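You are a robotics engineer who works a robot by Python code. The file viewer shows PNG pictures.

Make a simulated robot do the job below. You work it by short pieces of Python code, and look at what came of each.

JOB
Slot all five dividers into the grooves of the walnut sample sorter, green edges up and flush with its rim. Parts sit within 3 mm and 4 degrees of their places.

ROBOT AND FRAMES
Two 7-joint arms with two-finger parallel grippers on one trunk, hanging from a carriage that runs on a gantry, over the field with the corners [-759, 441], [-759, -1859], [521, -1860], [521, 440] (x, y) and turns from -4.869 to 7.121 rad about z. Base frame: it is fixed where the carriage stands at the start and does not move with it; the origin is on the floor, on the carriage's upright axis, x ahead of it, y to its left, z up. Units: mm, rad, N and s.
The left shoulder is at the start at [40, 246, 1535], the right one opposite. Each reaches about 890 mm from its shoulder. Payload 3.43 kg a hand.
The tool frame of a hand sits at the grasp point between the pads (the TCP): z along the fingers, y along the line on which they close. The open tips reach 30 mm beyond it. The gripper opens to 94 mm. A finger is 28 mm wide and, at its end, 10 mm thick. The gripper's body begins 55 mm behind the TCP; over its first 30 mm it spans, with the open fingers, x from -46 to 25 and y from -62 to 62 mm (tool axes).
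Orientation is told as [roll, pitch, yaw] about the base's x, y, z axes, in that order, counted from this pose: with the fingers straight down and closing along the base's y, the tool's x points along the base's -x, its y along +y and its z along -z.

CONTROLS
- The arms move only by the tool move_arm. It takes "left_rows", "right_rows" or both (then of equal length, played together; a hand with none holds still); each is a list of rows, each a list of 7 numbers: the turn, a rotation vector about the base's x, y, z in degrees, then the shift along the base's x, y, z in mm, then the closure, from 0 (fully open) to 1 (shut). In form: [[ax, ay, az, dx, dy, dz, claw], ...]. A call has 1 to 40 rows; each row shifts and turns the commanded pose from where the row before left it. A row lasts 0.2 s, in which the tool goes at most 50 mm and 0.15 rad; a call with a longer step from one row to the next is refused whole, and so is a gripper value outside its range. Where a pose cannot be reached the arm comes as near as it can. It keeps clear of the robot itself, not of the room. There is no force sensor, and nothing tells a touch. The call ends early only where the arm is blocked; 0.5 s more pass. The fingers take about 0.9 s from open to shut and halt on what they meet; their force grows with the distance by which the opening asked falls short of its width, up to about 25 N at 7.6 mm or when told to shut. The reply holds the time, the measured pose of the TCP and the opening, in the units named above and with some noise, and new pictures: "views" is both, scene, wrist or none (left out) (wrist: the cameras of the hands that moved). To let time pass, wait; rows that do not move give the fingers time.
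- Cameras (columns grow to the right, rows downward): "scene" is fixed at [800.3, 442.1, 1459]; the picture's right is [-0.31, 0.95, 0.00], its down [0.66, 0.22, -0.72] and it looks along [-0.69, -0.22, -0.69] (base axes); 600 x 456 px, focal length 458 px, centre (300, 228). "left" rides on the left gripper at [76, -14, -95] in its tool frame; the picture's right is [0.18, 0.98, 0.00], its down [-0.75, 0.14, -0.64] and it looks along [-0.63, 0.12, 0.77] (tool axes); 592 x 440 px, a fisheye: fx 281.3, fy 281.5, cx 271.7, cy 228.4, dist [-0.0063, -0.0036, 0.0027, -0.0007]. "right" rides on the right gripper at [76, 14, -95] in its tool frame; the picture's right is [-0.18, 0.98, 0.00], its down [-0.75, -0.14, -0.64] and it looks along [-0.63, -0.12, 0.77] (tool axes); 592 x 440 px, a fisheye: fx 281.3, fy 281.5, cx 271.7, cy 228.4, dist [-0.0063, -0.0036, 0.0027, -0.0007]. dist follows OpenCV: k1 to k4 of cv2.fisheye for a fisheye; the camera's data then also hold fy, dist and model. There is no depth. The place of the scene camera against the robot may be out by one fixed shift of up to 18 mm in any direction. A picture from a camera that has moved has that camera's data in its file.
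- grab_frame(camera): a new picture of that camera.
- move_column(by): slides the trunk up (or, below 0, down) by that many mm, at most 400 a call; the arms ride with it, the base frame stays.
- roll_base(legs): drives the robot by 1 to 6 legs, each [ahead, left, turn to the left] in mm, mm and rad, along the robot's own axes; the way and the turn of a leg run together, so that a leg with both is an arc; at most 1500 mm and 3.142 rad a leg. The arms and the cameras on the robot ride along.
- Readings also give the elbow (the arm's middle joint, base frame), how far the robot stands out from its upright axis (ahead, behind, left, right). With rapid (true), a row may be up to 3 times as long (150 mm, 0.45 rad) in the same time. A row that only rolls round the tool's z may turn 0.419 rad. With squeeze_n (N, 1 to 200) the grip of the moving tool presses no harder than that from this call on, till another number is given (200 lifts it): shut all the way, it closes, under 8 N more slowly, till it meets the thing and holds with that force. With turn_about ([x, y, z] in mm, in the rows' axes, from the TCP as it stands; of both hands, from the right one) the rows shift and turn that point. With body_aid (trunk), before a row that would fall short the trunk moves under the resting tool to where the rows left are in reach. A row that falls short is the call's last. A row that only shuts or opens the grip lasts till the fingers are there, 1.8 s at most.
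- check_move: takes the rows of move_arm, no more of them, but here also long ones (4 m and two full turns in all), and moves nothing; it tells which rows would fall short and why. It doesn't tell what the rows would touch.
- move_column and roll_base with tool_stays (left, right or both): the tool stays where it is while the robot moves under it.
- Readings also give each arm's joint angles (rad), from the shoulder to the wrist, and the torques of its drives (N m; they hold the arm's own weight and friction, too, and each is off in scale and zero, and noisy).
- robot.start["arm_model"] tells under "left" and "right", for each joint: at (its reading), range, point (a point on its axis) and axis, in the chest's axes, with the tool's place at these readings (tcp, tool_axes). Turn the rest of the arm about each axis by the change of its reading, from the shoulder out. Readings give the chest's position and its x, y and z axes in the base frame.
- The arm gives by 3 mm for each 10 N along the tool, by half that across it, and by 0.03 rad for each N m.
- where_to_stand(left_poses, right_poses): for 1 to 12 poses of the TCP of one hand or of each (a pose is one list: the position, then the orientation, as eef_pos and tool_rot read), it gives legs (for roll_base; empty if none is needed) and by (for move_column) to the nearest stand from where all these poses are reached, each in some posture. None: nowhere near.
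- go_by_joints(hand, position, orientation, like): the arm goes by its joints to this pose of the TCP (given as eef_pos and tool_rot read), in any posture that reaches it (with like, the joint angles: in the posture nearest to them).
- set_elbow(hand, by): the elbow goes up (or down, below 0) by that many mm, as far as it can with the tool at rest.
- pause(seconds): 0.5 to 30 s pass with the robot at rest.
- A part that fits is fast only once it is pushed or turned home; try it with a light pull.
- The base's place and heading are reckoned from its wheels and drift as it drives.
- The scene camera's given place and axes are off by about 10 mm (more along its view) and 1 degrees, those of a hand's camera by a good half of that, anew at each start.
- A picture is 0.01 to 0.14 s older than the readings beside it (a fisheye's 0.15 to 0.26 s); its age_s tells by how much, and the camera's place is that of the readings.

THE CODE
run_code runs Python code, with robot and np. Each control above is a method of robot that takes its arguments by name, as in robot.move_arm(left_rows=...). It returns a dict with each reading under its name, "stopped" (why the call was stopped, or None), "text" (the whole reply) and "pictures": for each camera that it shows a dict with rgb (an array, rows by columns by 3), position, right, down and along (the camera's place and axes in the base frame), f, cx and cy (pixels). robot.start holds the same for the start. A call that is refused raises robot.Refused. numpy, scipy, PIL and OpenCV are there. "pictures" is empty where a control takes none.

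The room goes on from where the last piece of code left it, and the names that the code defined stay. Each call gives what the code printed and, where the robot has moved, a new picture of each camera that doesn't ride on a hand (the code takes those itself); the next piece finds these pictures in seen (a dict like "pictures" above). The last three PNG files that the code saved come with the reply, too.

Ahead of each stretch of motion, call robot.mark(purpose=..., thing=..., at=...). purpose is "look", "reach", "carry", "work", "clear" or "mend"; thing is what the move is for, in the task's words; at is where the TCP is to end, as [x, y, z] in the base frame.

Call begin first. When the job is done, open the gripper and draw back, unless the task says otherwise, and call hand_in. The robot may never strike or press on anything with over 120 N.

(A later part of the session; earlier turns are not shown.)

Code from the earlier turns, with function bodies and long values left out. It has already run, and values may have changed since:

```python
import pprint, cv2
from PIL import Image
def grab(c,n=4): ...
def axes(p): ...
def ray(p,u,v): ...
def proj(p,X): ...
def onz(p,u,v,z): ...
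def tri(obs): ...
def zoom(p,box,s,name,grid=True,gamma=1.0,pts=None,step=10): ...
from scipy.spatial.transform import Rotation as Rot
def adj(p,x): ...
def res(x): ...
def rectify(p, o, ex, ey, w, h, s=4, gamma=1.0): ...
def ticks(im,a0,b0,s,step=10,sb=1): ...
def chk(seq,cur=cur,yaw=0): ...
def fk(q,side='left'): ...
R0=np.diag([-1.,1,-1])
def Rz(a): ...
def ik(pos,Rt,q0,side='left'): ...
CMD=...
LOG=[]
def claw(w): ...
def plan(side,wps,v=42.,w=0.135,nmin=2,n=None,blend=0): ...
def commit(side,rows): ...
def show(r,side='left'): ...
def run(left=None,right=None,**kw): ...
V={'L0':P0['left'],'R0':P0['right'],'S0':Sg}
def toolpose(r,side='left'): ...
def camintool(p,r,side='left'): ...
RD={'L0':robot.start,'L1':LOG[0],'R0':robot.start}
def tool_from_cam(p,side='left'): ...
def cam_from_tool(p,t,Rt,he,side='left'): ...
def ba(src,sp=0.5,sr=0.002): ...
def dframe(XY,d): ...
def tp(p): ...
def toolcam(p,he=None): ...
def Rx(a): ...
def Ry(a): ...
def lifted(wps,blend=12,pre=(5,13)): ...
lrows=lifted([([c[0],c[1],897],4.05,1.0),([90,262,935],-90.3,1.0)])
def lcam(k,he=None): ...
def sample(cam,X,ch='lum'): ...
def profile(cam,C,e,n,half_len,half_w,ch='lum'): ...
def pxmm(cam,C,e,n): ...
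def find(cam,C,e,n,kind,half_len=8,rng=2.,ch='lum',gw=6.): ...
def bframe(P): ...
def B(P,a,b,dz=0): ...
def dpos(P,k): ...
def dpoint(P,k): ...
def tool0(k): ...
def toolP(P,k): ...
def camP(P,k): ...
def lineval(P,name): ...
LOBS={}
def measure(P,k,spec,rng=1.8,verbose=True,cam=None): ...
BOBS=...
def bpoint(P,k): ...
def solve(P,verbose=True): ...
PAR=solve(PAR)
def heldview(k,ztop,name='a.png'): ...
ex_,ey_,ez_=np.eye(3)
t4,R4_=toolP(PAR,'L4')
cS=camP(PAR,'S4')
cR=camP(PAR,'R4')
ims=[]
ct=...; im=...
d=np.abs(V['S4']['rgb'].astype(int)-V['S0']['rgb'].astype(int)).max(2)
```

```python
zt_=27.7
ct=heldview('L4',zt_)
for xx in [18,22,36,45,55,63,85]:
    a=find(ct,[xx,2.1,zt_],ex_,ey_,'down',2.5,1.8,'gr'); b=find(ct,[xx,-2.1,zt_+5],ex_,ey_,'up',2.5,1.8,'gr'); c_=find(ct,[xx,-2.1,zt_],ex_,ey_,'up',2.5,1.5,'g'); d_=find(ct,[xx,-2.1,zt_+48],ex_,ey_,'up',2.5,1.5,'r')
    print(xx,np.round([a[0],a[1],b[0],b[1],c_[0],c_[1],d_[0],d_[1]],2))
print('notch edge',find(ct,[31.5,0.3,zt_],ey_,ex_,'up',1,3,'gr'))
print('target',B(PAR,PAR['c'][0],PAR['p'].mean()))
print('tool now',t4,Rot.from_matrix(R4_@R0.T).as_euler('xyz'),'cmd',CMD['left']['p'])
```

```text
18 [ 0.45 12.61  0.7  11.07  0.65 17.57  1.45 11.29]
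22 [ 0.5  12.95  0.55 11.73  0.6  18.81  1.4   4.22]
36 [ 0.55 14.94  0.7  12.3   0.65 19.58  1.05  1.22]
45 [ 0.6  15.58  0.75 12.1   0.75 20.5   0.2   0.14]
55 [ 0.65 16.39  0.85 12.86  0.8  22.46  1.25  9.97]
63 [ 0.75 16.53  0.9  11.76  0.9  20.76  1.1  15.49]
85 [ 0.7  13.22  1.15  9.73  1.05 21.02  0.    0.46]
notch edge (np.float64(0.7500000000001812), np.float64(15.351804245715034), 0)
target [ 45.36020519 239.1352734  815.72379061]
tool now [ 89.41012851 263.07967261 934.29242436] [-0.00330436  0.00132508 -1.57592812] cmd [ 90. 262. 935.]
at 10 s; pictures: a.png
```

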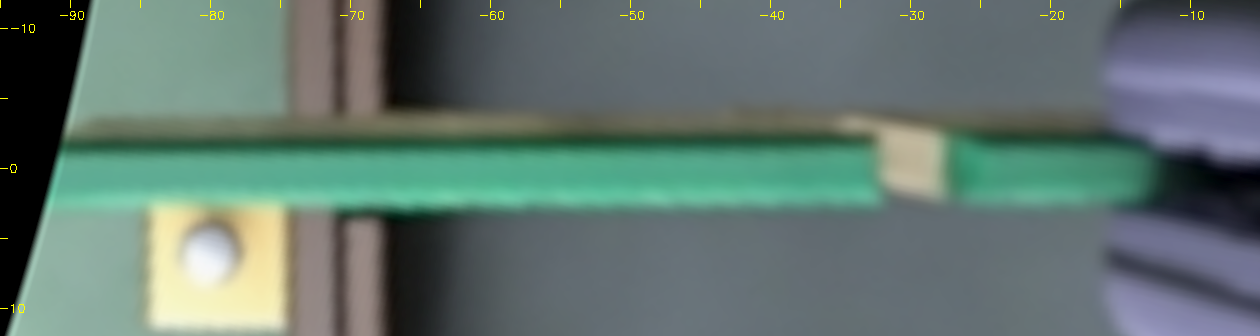

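```python
def smooth(side,p,R_,n,cl=None):
    c=CMD[side]; R_=Rz(np.radians(R_)) if np.isscalar(R_) else R_
    rv=np.degrees(Rot.from_matrix(R_@c['R'].T).as_rotvec()); d=np.array(p,float)-c['p']
    t=np.arange(n+1)/n; s_=np.diff((1-np.cos(np.pi*t))/2)
    return [[*map(float,rv*a),*map(float,d*a),float(c['c'] if cl is None else cl)] for a in s_]
lrows=smooth('left',[45.5,236.5,897.7],-90.07,9)
rrows=[[0,0,0,0,0,0,1.0]]*9
r=run(lrows,rrows)
def snap(n,cams='LRS'):
    for c_ in cams:
        k=c_+str(n); V[k]=grab({'L':'left','R':'right','S':'scene'}[c_],6); RD[k]=LOG[-1]
snap(5)
zoom(V['L5'],(100,0,500,290),3,'a.png',gamma=0.7); zoom(V['R5'],(280,180,440,310),7,'b.png',gamma=0.7); zoom(V['S5'],(285,150,395,225),10,'c.png',gamma=0.8)
```

```text
t 11.9 stopped None | cmd [ 45.5 236.5 897.7] [ 0.     0.    -1.572] | meas [45.9, 235.4, 897.2] [-0.004, 0.002, -1.573] w 4.1
   q [-0.92, 0.424, -0.325, 1.937, 0.028, -0.956, -1.068] tau [-9.45, 2.24, -0.72, 9.27, 0.0, -0.04, 0.19] elbow [-192.8, 377.1, 1322.0] chest [-0.9, 0.0, 1535.5]
t 11.9 stopped None | cmd [125.  25. 925.] [ 0.     -0.2618  1.5708] | meas [125.6, 25.5, 925.2] [0.001, -0.26, 1.571] w 0.2
   q [-0.138, 0.387, -1.129, 1.778, -0.318, -1.112, -0.101] tau [1.08, -2.49, 0.07, 8.75, -0.04, 0.32, 0.02] elbow [8.2, -348.9, 1211.1] chest [-0.9, 0.0, 1535.5]
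at 12 s; pictures: scene, a.png, b.png, c.png
```

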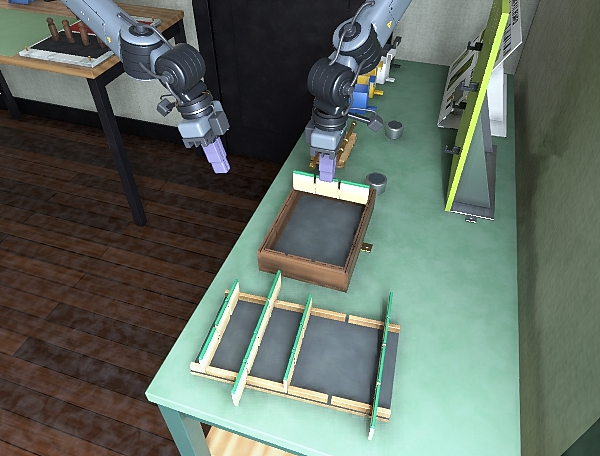

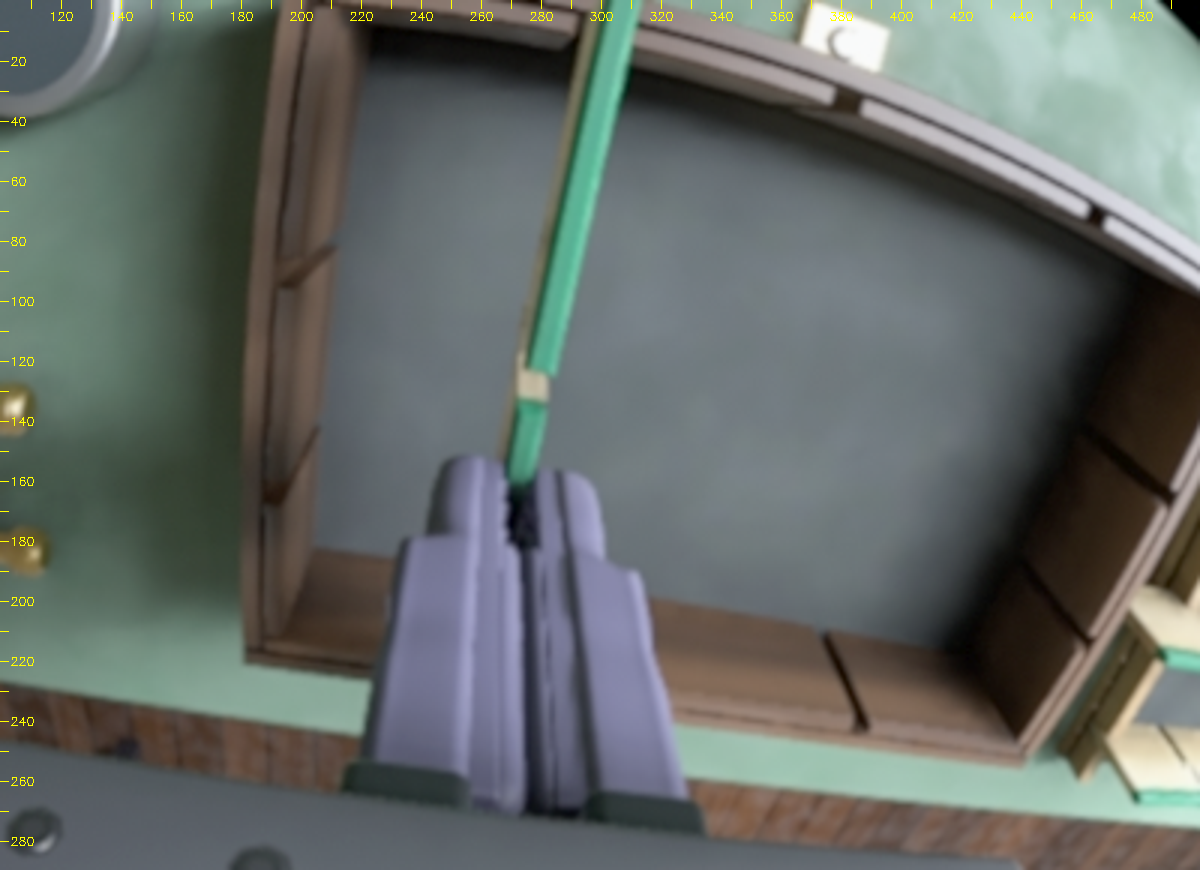

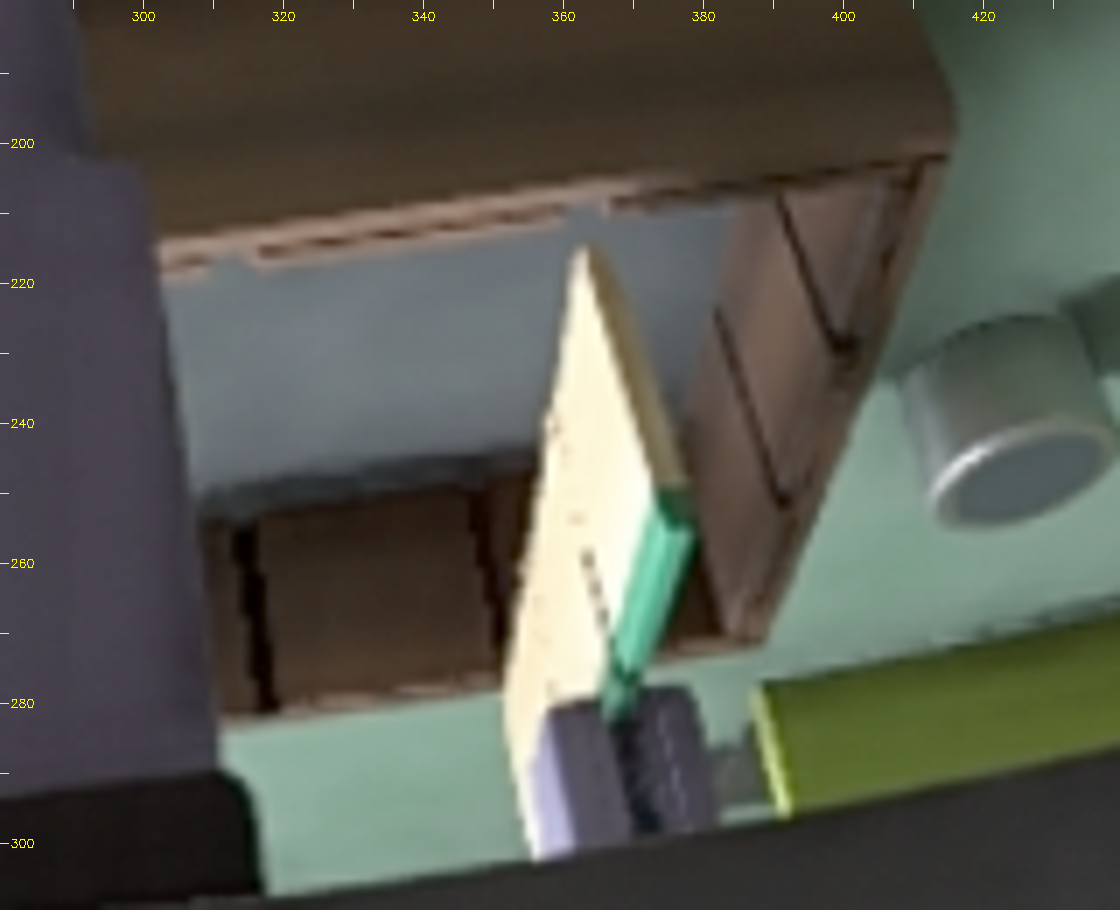

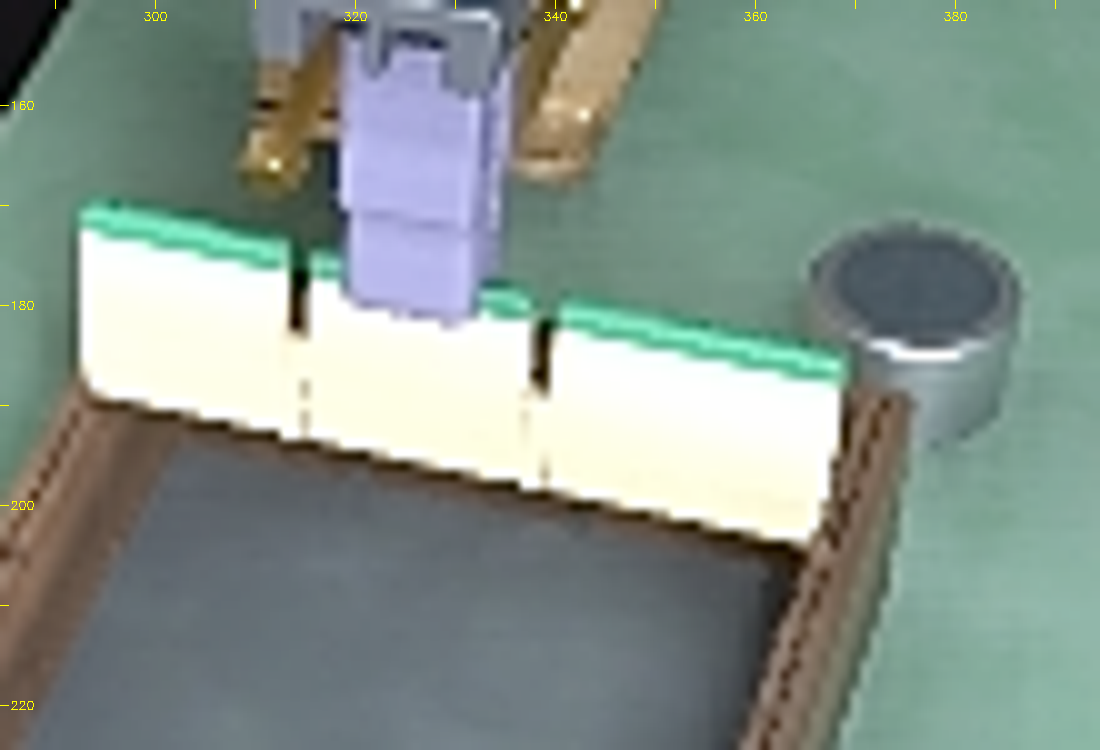

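```python
spec5={'sy1':[15,35,80,95,135,155,205],'oy1':[80,140,175,210],'sy0':[15,140,160,200,220],'oy0':[10,25,140,170,205],
 'sx0':[20,35,75,90,130,155],'ox0':[15,50,85,120,155],'sx1':[20,35,75,90,130,155],'ox1':[20,50,100,125,155],
 'c1':[168.3],'c2':[168.3,2.5],'p0':[248],'p1':[248]}
LOBS['L5']=measure(PAR,'L5',spec5)
BOBS+=[('R5','c1lo',312,217),('R5','c0lo',363.1,209.4),('R5','c1hi',317.5,281.8),('R5','k00',409.7,202.3),('R5','p0lo',400.5,230),('R5','p1lo',391.7,251.3)]
PAR=solve(PAR); HE=PAR['heL']
```

```text
sy1 80:-1.35(23) 95:-1.35(26) 135:-1.40(32) 155:-1.40(34) 205:-1.40(36)
oy1 80:-1.65(7) 140:-1.50(5) 175:-1.45(5) 210:-1.40(6)
sy0 15:-0.25(5) 140:0.00(8) 160:-0.05(5) 200:0.15(7) 220:0.05(5)
oy0 10:0.90(7) 25:0.95(6) 140:0.65(10) 170:0.65(11) 205:0.75(11)
sx0 20:1.20(6) 35:1.30(7) 75:1.55(6) 90:1.50(6) 130:1.65(7) 155:1.70(9)
ox0 15:1.75(4)X 50:1.75(2)X 85:1.75(3)X 120:1.75(3)X 155:1.75(4)X
sx1 20:-0.15(11) 35:-0.15(11) 75:-0.15(14) 90:-0.15(16) 130:-0.20(20) 155:-0.25(23)
ox1 20:0.10(6) 50:-0.05(6) 100:-0.50(1)X 125:-0.85(1)X 155:0.55(0)X
c1 168:0.75(18,w6.7)
c2 168:0.40(23,w6.4) 2:0.53(13,w6.6)
p0 248:0.08(15,w5.4)
p1 248:-0.35(20,w5.9)
{'ptL0': 1.14, 'ptL1': 0.63, 'ptL2': 0.73, 'ptL4': 0.58, 'ptR0': 0.84, 'ptR4': 0.6, 'ptR5': 1.21, 'ptS0': 1.33, 'lnL4': 0.62, 'lnL5': 0.64, 'fing': 0.52, 'prior': 0.79, 'pose': 0.9}
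heL [-1.7165  1.8405 -2.9494 -0.0086 -0.0039  0.0041]  sd [0.5332 0.2904 1.2333 0.0013 0.0014 0.0017]
heR [1.3515 1.1081 1.7909 0.0016 0.0047 0.0028]  sd [0.9826 0.9466 1.5304 0.0025 0.0026 0.0022]
sc [  3.1871 -18.0126   6.3466   0.0008   0.0004  -0.0018]  sd [1.7947 2.9505 2.5485 0.0038 0.0026 0.0019]
box [ -9.8044 161.7285 815.8136  -0.0051]  sd [0.5227 0.6088 1.2668 0.0016]
dim [249.9465 170.0528   5.9672]  sd [0.4874 0.3606 0.1114]
c [ 55.354  110.1835 179.9078]  sd [0.2375 0.2706 0.3654]
p [ 50.289  105.0395]  sd [0.2336 0.2613]
gap [0.8064 1.0084]  sd [0.3368 0.2429]
zt [815.918]  sd [1.2708]
fing [14.5835  0.7377]  sd [0.7778 0.3498]
D1 [324.4386 145.6789   0.0648]  sd [0.5623 0.5383 0.0036]
D2 [280.2877 212.6471   0.0635]  sd [0.5134 0.4977 0.0025]
D3 [315.6087 284.5351   0.066 ]  sd [0.4918 0.4361 0.0029]
D4 [311.0175 354.4294   0.0652]  sd [0.4856 0.409  0.0027]
D5 [266.1279 421.2295   0.0648]  sd [0.534  0.4643 0.0027]
vL0 [ 0.1857  0.3723  0.1264  0.0006 -0.0004  0.0015]  sd 
vL1 [-0.3617  0.201   0.4063 -0.0008 -0.0003  0.0005]  sd 
vL2 [-0.1183 -0.6465 -0.3133 -0.0003  0.0004 -0.0011]  sd 
vL4 [ 0.3954 -1.0101 -1.2262 -0.0004 -0.0014 -0.0019]  sd 
vR0 [ 0.0599  0.3605 -0.0178  0.001  -0.0011  0.0004]  sd 
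vR4 [ 0.9327 -0.0752  0.1723 -0.0002 -0.0006 -0.0055]  sd 
vL5 [-0.5651  0.412   0.6689  0.0005  0.     -0.0001]  sd 
vR5 [-0.3142 -0.0136 -0.2303 -0.0013 -0.0003  0.0018]  sd
at 12 s; pictures: none, as the robot has not moved
```

```python
def held_fit(k,zt_,xs=(18,22,36,45,55,63,85)):
    ct=toolcam(V[k],PAR['heL']); o=[]
    for xx in xs:
        a=find(ct,[xx,2.0,zt_],ex_,ey_,'down',2.5,1.8,'gr'); b=find(ct,[xx,-2.0,zt_+5],ex_,ey_,'up',2.5,1.8,'gr'); c_=find(ct,[xx,-2.0,zt_],ex_,ey_,'up',2.5,1.5,'g')
        o.append([xx,a[0],b[0],c_[0],min(a[1],b[1])])
    o=np.array(o); print(o.round(2).T)
    m=(o[:,1]+o[:,2])/2; pf=np.polyfit(o[:,0],m,1,w=np.minimum(o[:,4],8)); return pf
def tobox(X):
    o,ex,ey=bframe(PAR); X=np.array(X)-o; return np.stack([X@ex,X@ey,X[...,2]],-1)
def held_pts(k,pf,x0,x1,zt_,pitch=0):
    t,Rt=toolP(PAR,k)
    P_=np.array([[xx,np.polyval(pf,xx),zt_+dz+pitch*xx] for dz in (0,48) for xx in (x0,x1)])
    return t+P_@Rt.T
pf=held_fit('L5',27.7); print(pf)
ct=toolcam(V['L5'],PAR['heL']); ne=31.5+find(ct,[31.5,0.3,27.7],ey_,ex_,'up',1,3,'gr')[0]; print('notch near edge',ne)
x1=ne-3.1+64; x0=x1-168
W=held_pts('L5',pf,x0,x1,27.7); print(tobox(W).round(2), 'groove',PAR['c'][0])
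def overlay(k,segs,box,s,name,gamma=0.7):
    cam=camP(PAR,k); zoom(V[k],box,s,name,gamma=gamma); im=np.array(Image.open(name))
    for a,b,col in segs:
        uv=proj(cam,np.linspace(a,b,12)); uv=((uv-box[:2]+.5)*s*16).astype(np.int32)
        cv2.polylines(im,[uv],False,col,1,cv2.LINE_AA,4)
    Image.fromarray(im).save(name)
def boxsegs():
    Lx,Ly,_=PAR['dim']; s_=[]; col=(0,160,255)
    for a,b in [((0,0),(Lx,0)),((Lx,0),(Lx,Ly)),((Lx,Ly),(0,Ly)),((0,Ly),(0,0))]: s_.append((B(PAR,*a),B(PAR,*b),col))
    for c_ in PAR['c']:
        for d in(-3,3):
            s_+= [(B(PAR,c_+d,0),B(PAR,c_+d,5),col),(B(PAR,c_+d,Ly),B(PAR,c_+d,Ly-5),col)]
    for c_ in PAR['p']:
        for d in(-3,3):
            s_+= [(B(PAR,0,c_+d),B(PAR,5,c_+d),col),(B(PAR,Lx,c_+d),B(PAR,Lx-5,c_+d),col)]
    return s_
def divsegs(W,k):
    n=toolP(PAR,k)[1][:,1]*2; col=(255,0,0); s_=[]
    for sg in(-1,1):
        for a,b in[(0,1),(2,3),(0,2),(1,3)]: s_.append((W[a]+sg*n,W[b]+sg*n,col))
    return s_
overlay('R5',boxsegs()+divsegs(W,'L5'),(335,195,400,305),11,'a.png')
overlay('S5',boxsegs()+divsegs(W,'L5'),(285,160,385,215),13,'b.png')
```

```text
[[18.   22.   36.   45.   55.   63.   85.  ]
 [ 0.55  0.6   0.6   0.7   0.7   0.75  0.9 ]
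 [ 0.55  0.35  0.6   0.65  0.7   0.8   0.9 ]
 [ 0.55  0.5   0.55  0.6   0.65  0.7   0.85]
 [11.25 11.99 12.09 11.95 12.85 12.44 10.91]]
[0.00589727 0.3948977 ]
notch near edge 32.40000000000018
[[ 55.47   0.84  54.02]
 [ 55.88 168.85  54.39]
 [ 55.31   0.95   6.02]
 [ 55.72 168.95   6.39]] groove 55.35402273452065
at 12 s; pictures: a.png, b.png
```

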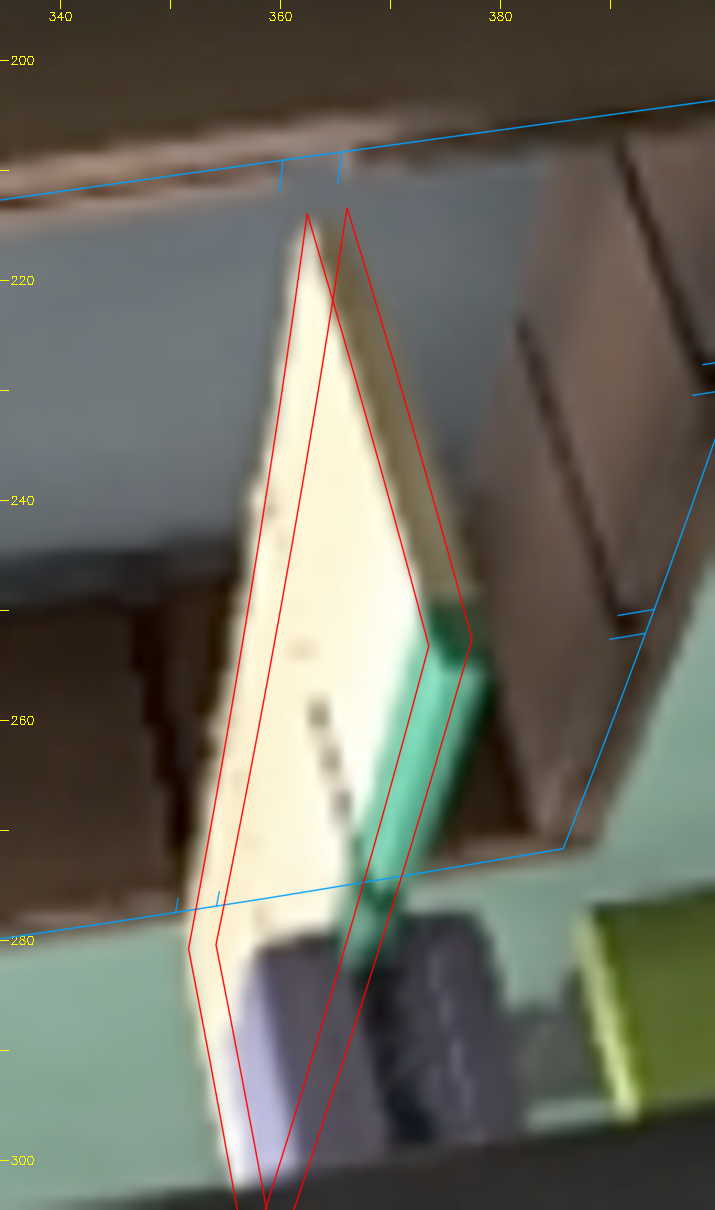

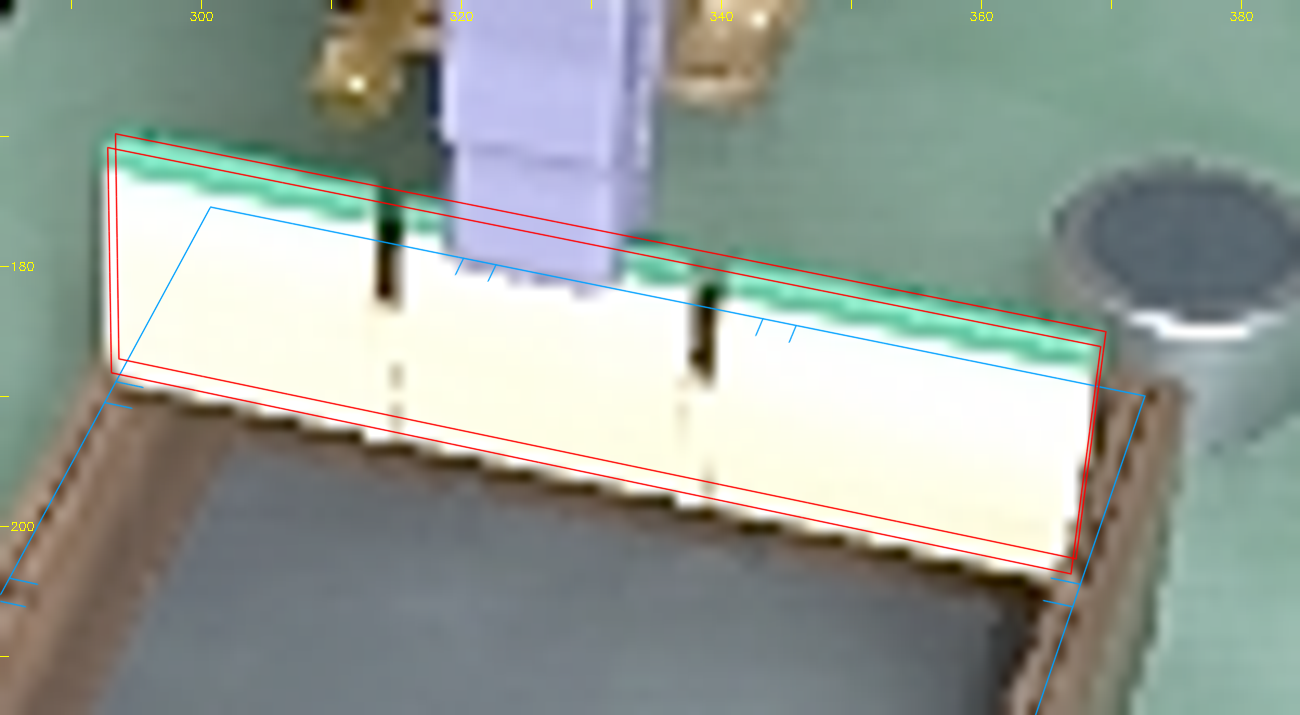

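```python
c=CMD['left']['p']
r=run(smooth('left',c+[-0.4,0,-15],CMD['left']['R'],5))
snap(6)
zoom(V['L6'],(160,0,420,200),4,'a.png',gamma=0.7); zoom(V['R6'],(320,180,420,300),8,'b.png',gamma=0.7); zoom(V['S6'],(285,160,385,215),10,'c.png',gamma=0.8)
```

```text
t 13.1 stopped None | cmd [ 45.1 236.5 882.7] [ 0.     0.    -1.572] | meas [45.7, 236.3, 882.5] [-0.004, 0.002, -1.573] w 4.1
   q [-0.892, 0.414, -0.332, 1.885, 0.024, -0.93, -1.068] tau [-9.01, 2.24, -0.68, 9.03, -0.05, 0.09, 0.18] elbow [-189.4, 371.7, 1314.9] chest [-0.9, 0.0, 1535.5]
at 13 s; pictures: scene, a.png, b.png, c.png
```

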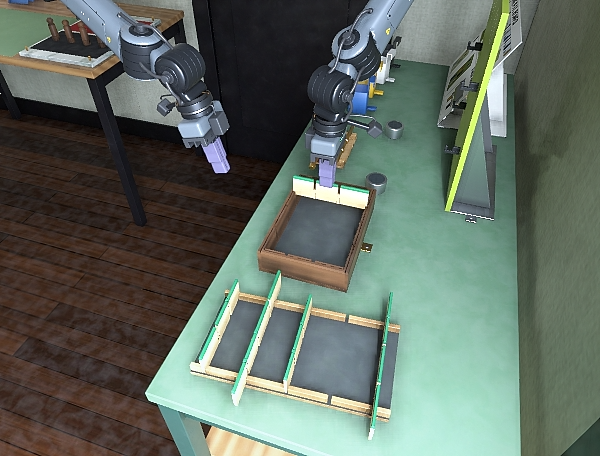

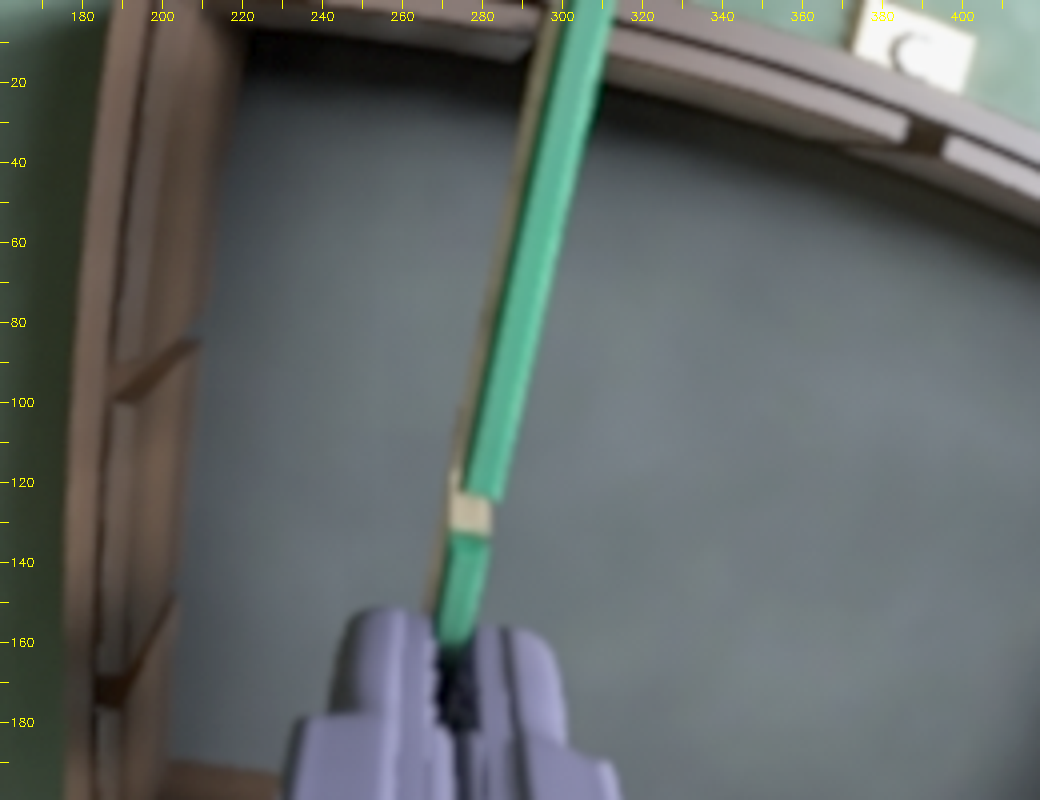

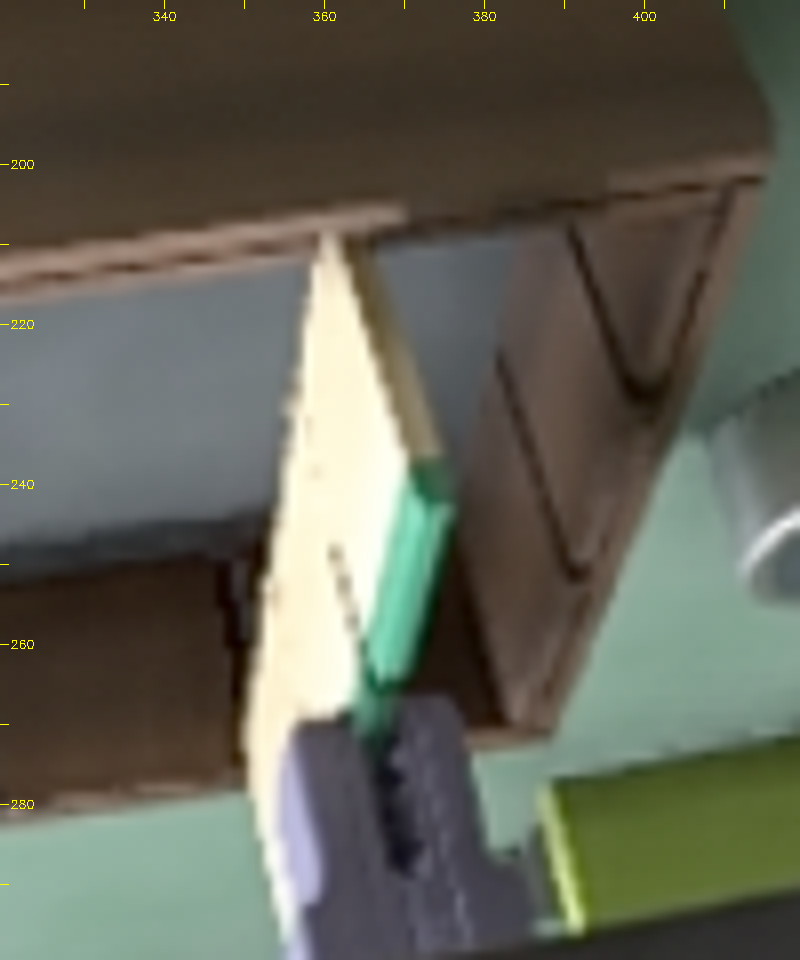

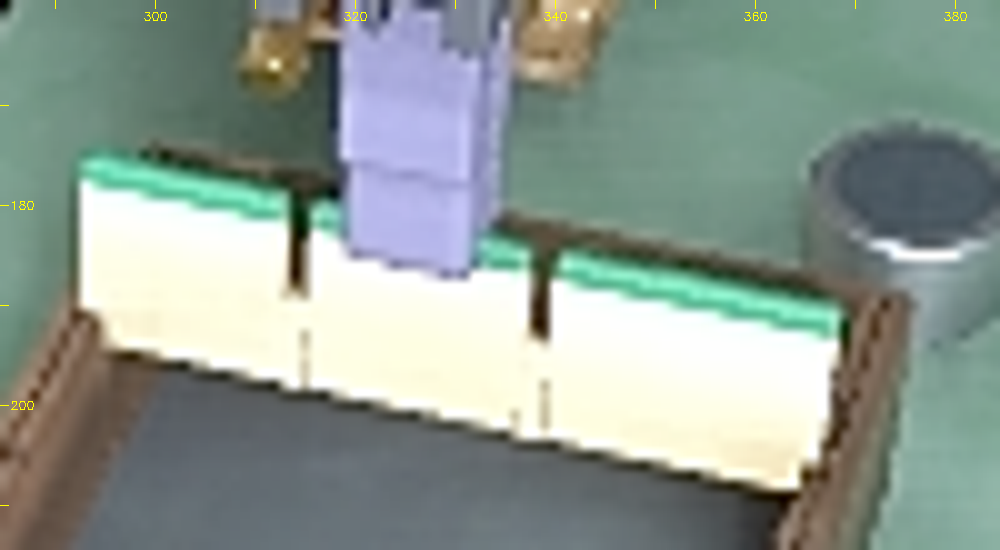

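```python
c=CMD['left']['p']
robot.mark(purpose='carry',thing='short divider with both notches up',at=[45.5,236.5,843])
r=run(smooth('left',c+[0,0,-40],CMD['left']['R'],7))
snap(7)
zoom(V['L7'],(130,0,420,220),4,'a.png',gamma=0.7); zoom(V['R7'],(320,180,420,300),8,'b.png',gamma=0.7); zoom(V['S7'],(280,165,385,230),10,'c.png',gamma=0.8)
```

```text
t 14.6 stopped None | cmd [ 45.1 236.5 842.7] [ 0.     0.    -1.572] | meas [45.4, 237.4, 844.1] [-0.006, 0.003, -1.572] w 4.0
   q [-0.815, 0.368, -0.347, 1.73, 0.026, -0.86, -1.091] tau [-8.22, 2.83, -0.76, 6.58, 0.01, 0.27, 0.13] elbow [-171.9, 356.8, 1294.7] chest [-0.9, 0.2, 1535.5]
at 15 s; pictures: scene, a.png, b.png, c.png
```

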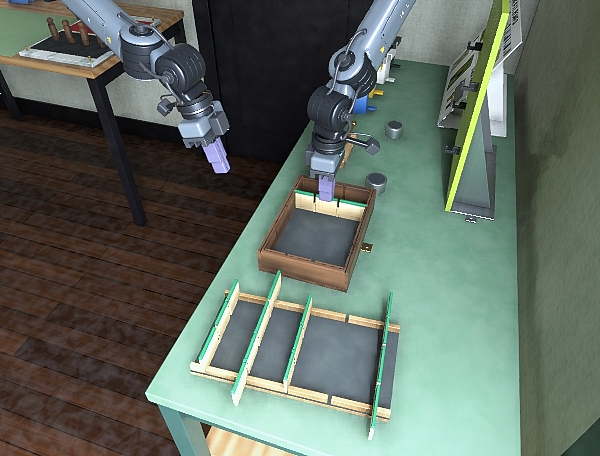

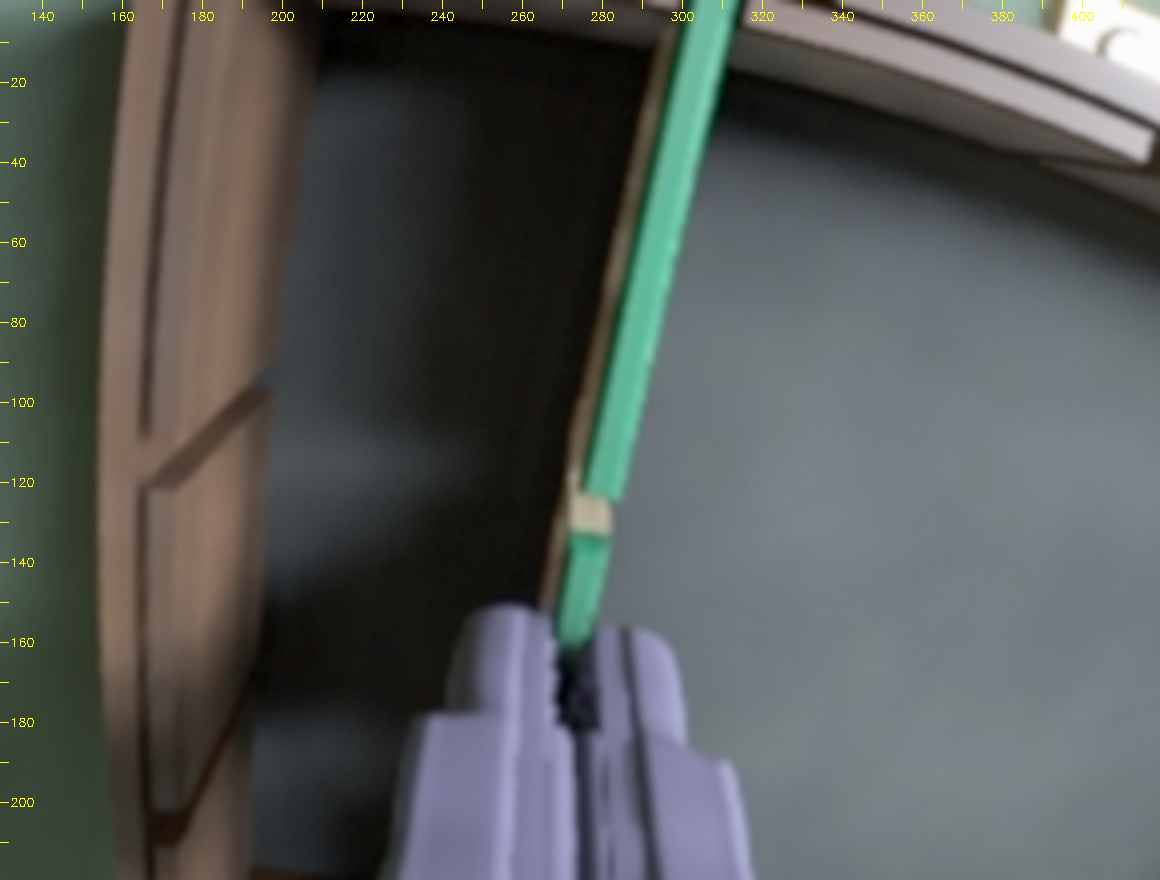

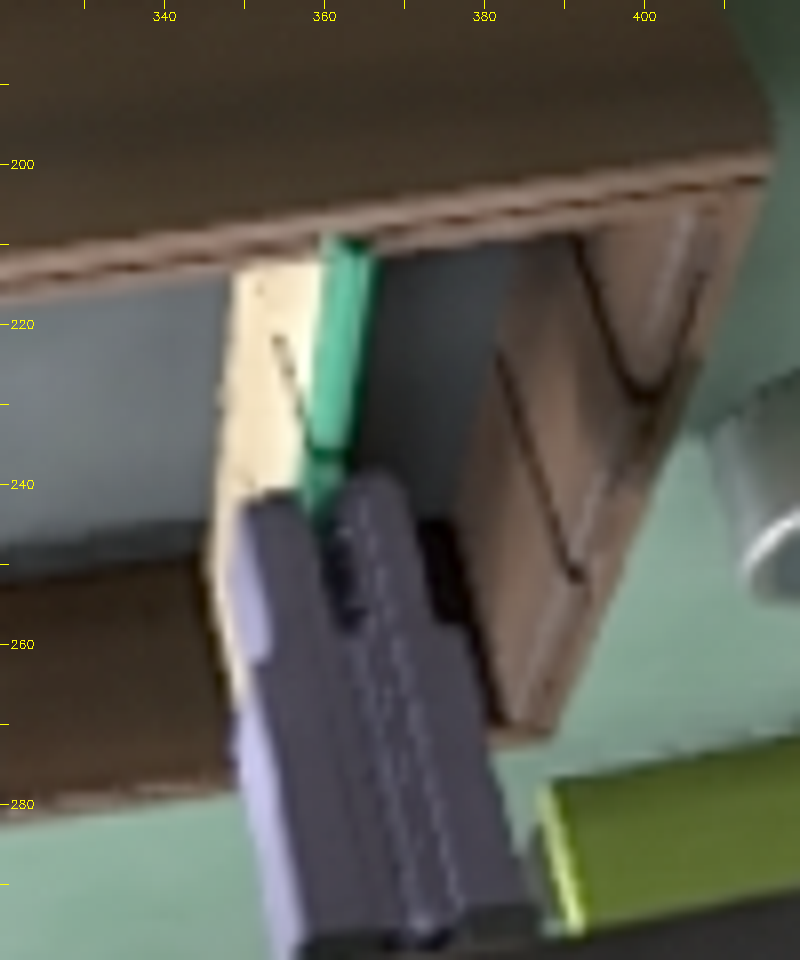

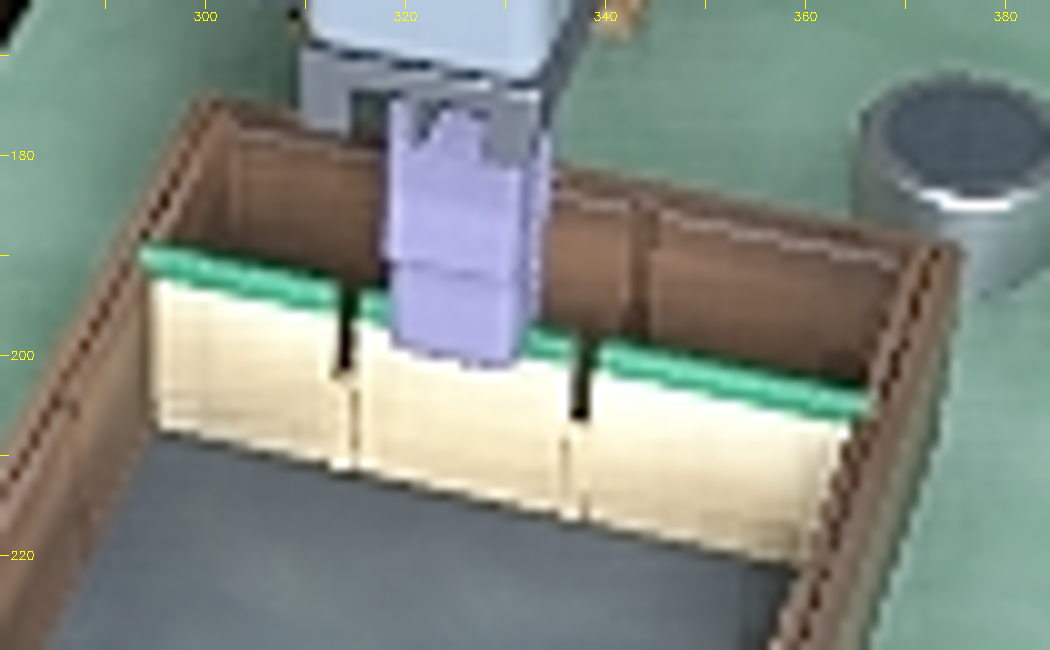

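```python
robot.mark(purpose='work',thing='short divider with both notches up',at=[45.5,236.5,844])
r=run([[0,0,0,0,0,-1.5,1.0],[0,0,0,0,0,-1.5,1.0]]); snap(8,'LR'); print(tp(V['L8']),tp(V['L7']))
r=run([[0,0,0,0,0,3.5,1.0],[0,0,0,0,0,3.5,1.0]]); snap(9,'LR'); print(tp(V['L9']))
ims=[]
for k in ['R7','R8','R9']:
    zoom(V[k],(340,195,385,260),9,'t.png',gamma=0.7); ims.append(np.array(Image.open('t.png')))
Image.fromarray(np.hstack(ims)).save('a.png')
ims=[]
for k in ['L7','L8','L9']:
    zoom(V[k],(240,0,340,190),4,'t.png',gamma=0.7); ims.append(np.array(Image.open('t.png')))
Image.fromarray(np.hstack(ims)).save('b.png')
```

```text
t 15.2 stopped None | cmd [ 45.1 236.5 839.7] [ 0.     0.    -1.572] | meas [45.5, 237.4, 844.0] [-0.006, 0.001, -1.572] w 4.0
   q [-0.813, 0.368, -0.347, 1.73, 0.024, -0.859, -1.089] tau [-7.34, 2.01, -0.43, 4.6, -0.11, 0.52, 0.18] elbow [-171.3, 359.6, 1295.1] chest [-1.0, 0.3, 1535.6]
(array([ 46.84, 237.08, 843.28]), array([-0.0033,  0.005 , -1.57  ])) (array([ 46.68, 237.1 , 843.4 ]), array([-0.0031,  0.0061, -1.5698]))
t 16.0 stopped None | cmd [ 45.1 236.5 846.7] [ 0.     0.    -1.572] | meas [45.5, 237.4, 846.6] [-0.004, 0.001, -1.573] w 4.0
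   q [-0.824, 0.374, -0.346, 1.744, 0.023, -0.864, -1.086] tau [-9.57, 2.91, -0.74, 8.53, -0.07, 0.1, 0.18] elbow [-178.1, 364.0, 1297.0] chest [-0.9, 0.0, 1535.3]
(array([ 47.19, 238.29, 845.72]), array([-0.004 ,  0.003 , -1.5699]))
at 16 s; pictures: scene, a.png, t.png, b.png
```

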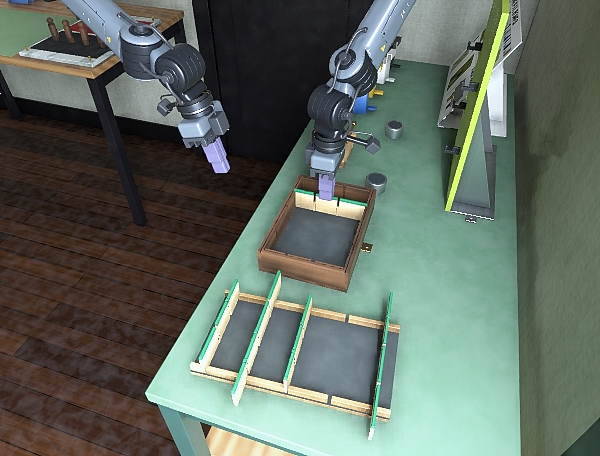

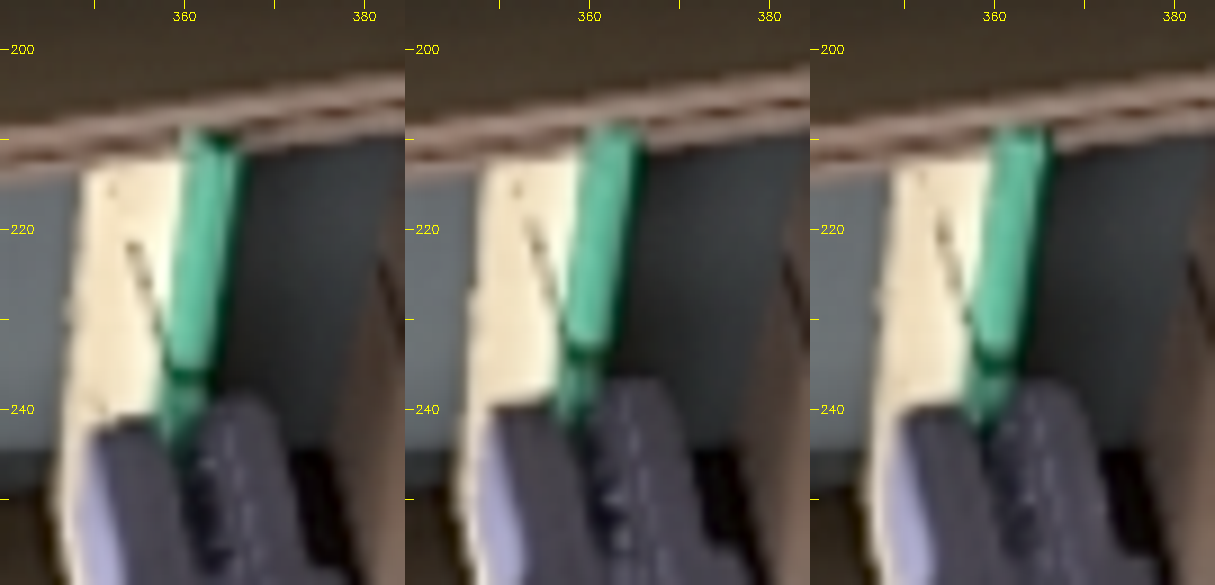

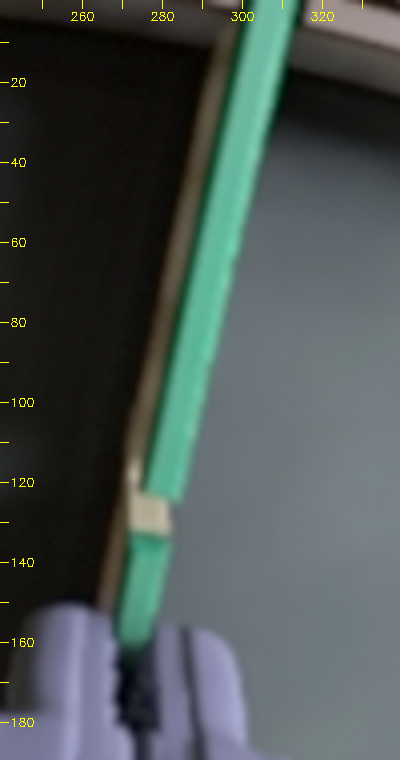

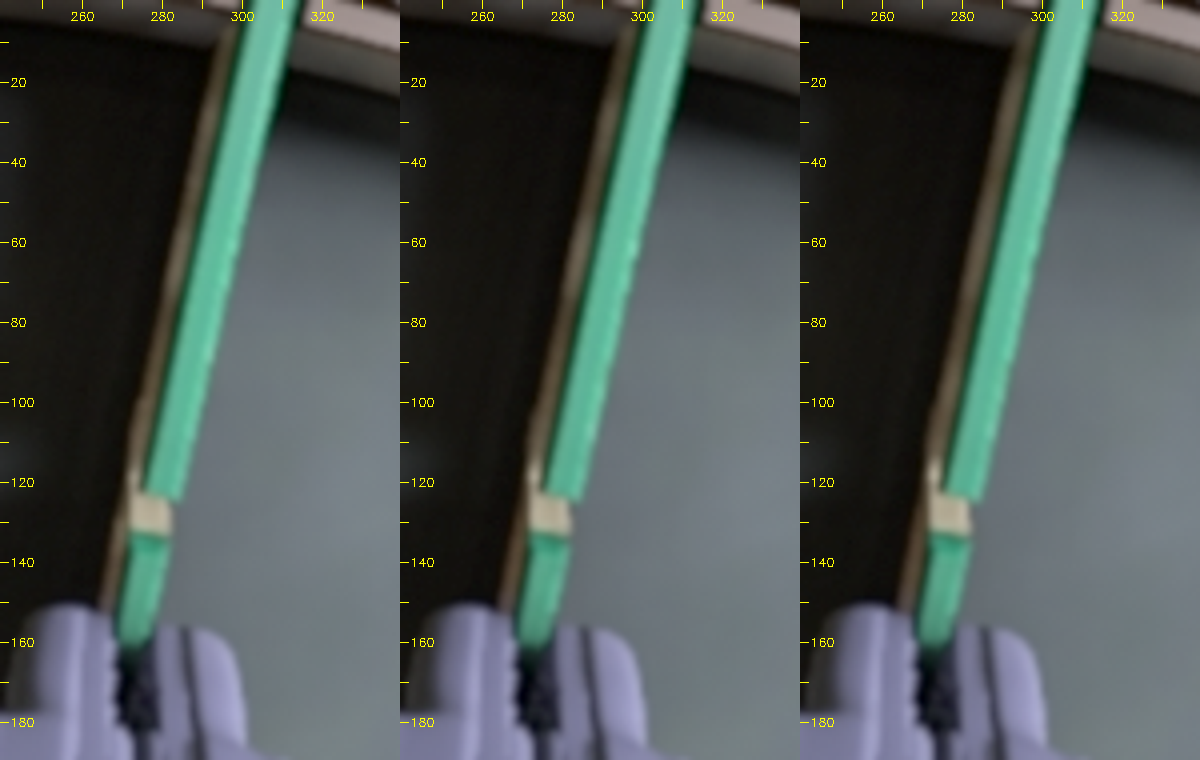

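```python
r=run([[0,0,0,0,0,-3.0,1.0]])
robot.mark(purpose='clear',thing='short divider with both notches up',at=[45,237,870])
r=run([[0,0,0,0,0,0,claw(24)]])
c=CMD['left']['p']
g5=np.array([393.86-0.9,429.1-0.3,831.2])
robot.mark(purpose='reach',thing='long divider with two notches up',at=[394,429,831])
rows=plan('left',[([c[0],c[1],885],-90.07,claw(24)),([g5[0],g5[1],890],4.05,claw(24)),(g5,4.05,claw(24))],blend=14)
rows+=[[0,0,0,0,0,0,claw(24)]]
print(np.round(rows,1)); print(robot.check_move(left_rows=rows)['text'])
```

```text
t 16.4 stopped None | cmd [ 45.1 236.5 843.7] [ 0.     0.    -1.572] | meas [45.8, 237.0, 845.4] [-0.005, 0.001, -1.571] w 4.0
   q [-0.817, 0.37, -0.346, 1.731, 0.019, -0.857, -1.086] tau [-8.53, 2.82, -0.81, 8.64, 0.05, -0.09, 0.09] elbow [-172.4, 356.8, 1293.6] chest [-0.9, 0.0, 1535.4]
t 17.4 stopped None | cmd [ 45.1 236.5 843.7] [ 0.     0.    -1.572] | meas [45.8, 237.0, 845.5] [-0.005, 0.001, -1.571] w 23.8
   q [-0.817, 0.37, -0.346, 1.731, 0.019, -0.857, -1.086] tau [-9.19, 2.66, -0.62, 8.47, 0.03, 0.0, 0.14] elbow [-172.4, 356.8, 1293.6] chest [-0.9, 0.0, 1535.4]
[[  0.    0.   -0.    0.1   0.   21.4   0.7]
 [  0.    0.    4.1  15.5   8.6  19.6   0.7]
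 [  0.    0.    7.6  27.9  15.4   1.    0.7]
 [  0.    0.    7.6  28.2  15.6   0.4   0.7]
 [  0.    0.    7.6  28.2  15.6   0.4   0.7]
 [  0.    0.    7.6  28.2  15.6   0.4   0.7]
 [  0.    0.    7.6  28.2  15.6   0.4   0.7]
 [  0.    0.    7.6  28.2  15.6   0.4   0.7]
 [  0.    0.    7.6  28.2  15.6   0.4   0.7]
 [  0.    0.    7.6  28.2  15.6   0.4   0.7]
 [  0.    0.    7.6  28.2  15.6   0.4   0.7]
 [  0.    0.    7.6  28.2  15.6   0.4   0.7]
 [  0.    0.    7.6  28.2  15.6   0.4   0.7]
 [  0.    0.    6.   19.5  10.8 -13.    0.7]
 [  0.    0.    0.    2.6   1.4 -30.4   0.7]
 [  0.    0.    0.    0.   -0.  -15.    0.7]
 [  0.    0.    0.    0.    0.    0.    0.7]]
every row is in reach
at 17 s; pictures: scene
```

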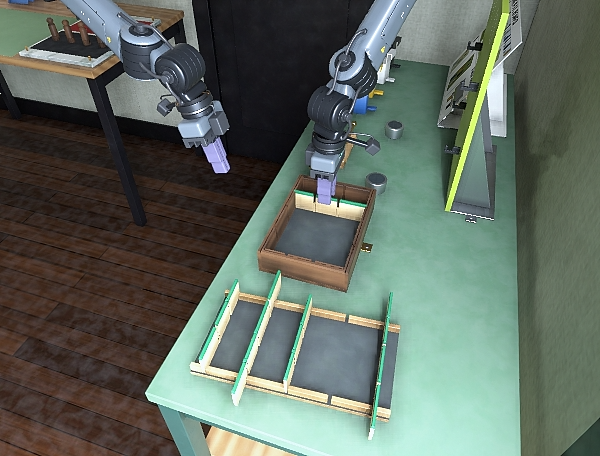

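```python
r=run(rows); snap(10)
print(tp(V['L10']))
zoom(V['L10'],(0,0,592,300),2,'a.png',step=20,gamma=0.8); zoom(V['R10'],(300,180,430,300),7,'b.png',gamma=0.7)
ct=heldview('L10',15.2,'c.png')
```

```text
t 21.1 stopped None | cmd [393.  428.8 831.2] [0.     0.     0.0707] | meas [393.8, 430.0, 831.5] [-0.002, 0.002, 0.072] w 23.8
   q [0.131, 0.106, 0.436, 0.96, -0.098, -1.122, -0.288] tau [14.68, 5.53, -0.43, 10.51, -0.05, -0.1, 0.17] elbow [114.0, 294.6, 1206.8] chest [-0.9, 0.0, 1535.2]
(array([392.3 , 429.9 , 829.99]), array([-0.0022,  0.001 ,  0.0735]))
at 21 s; pictures: scene, a.png, b.png, c.png
```

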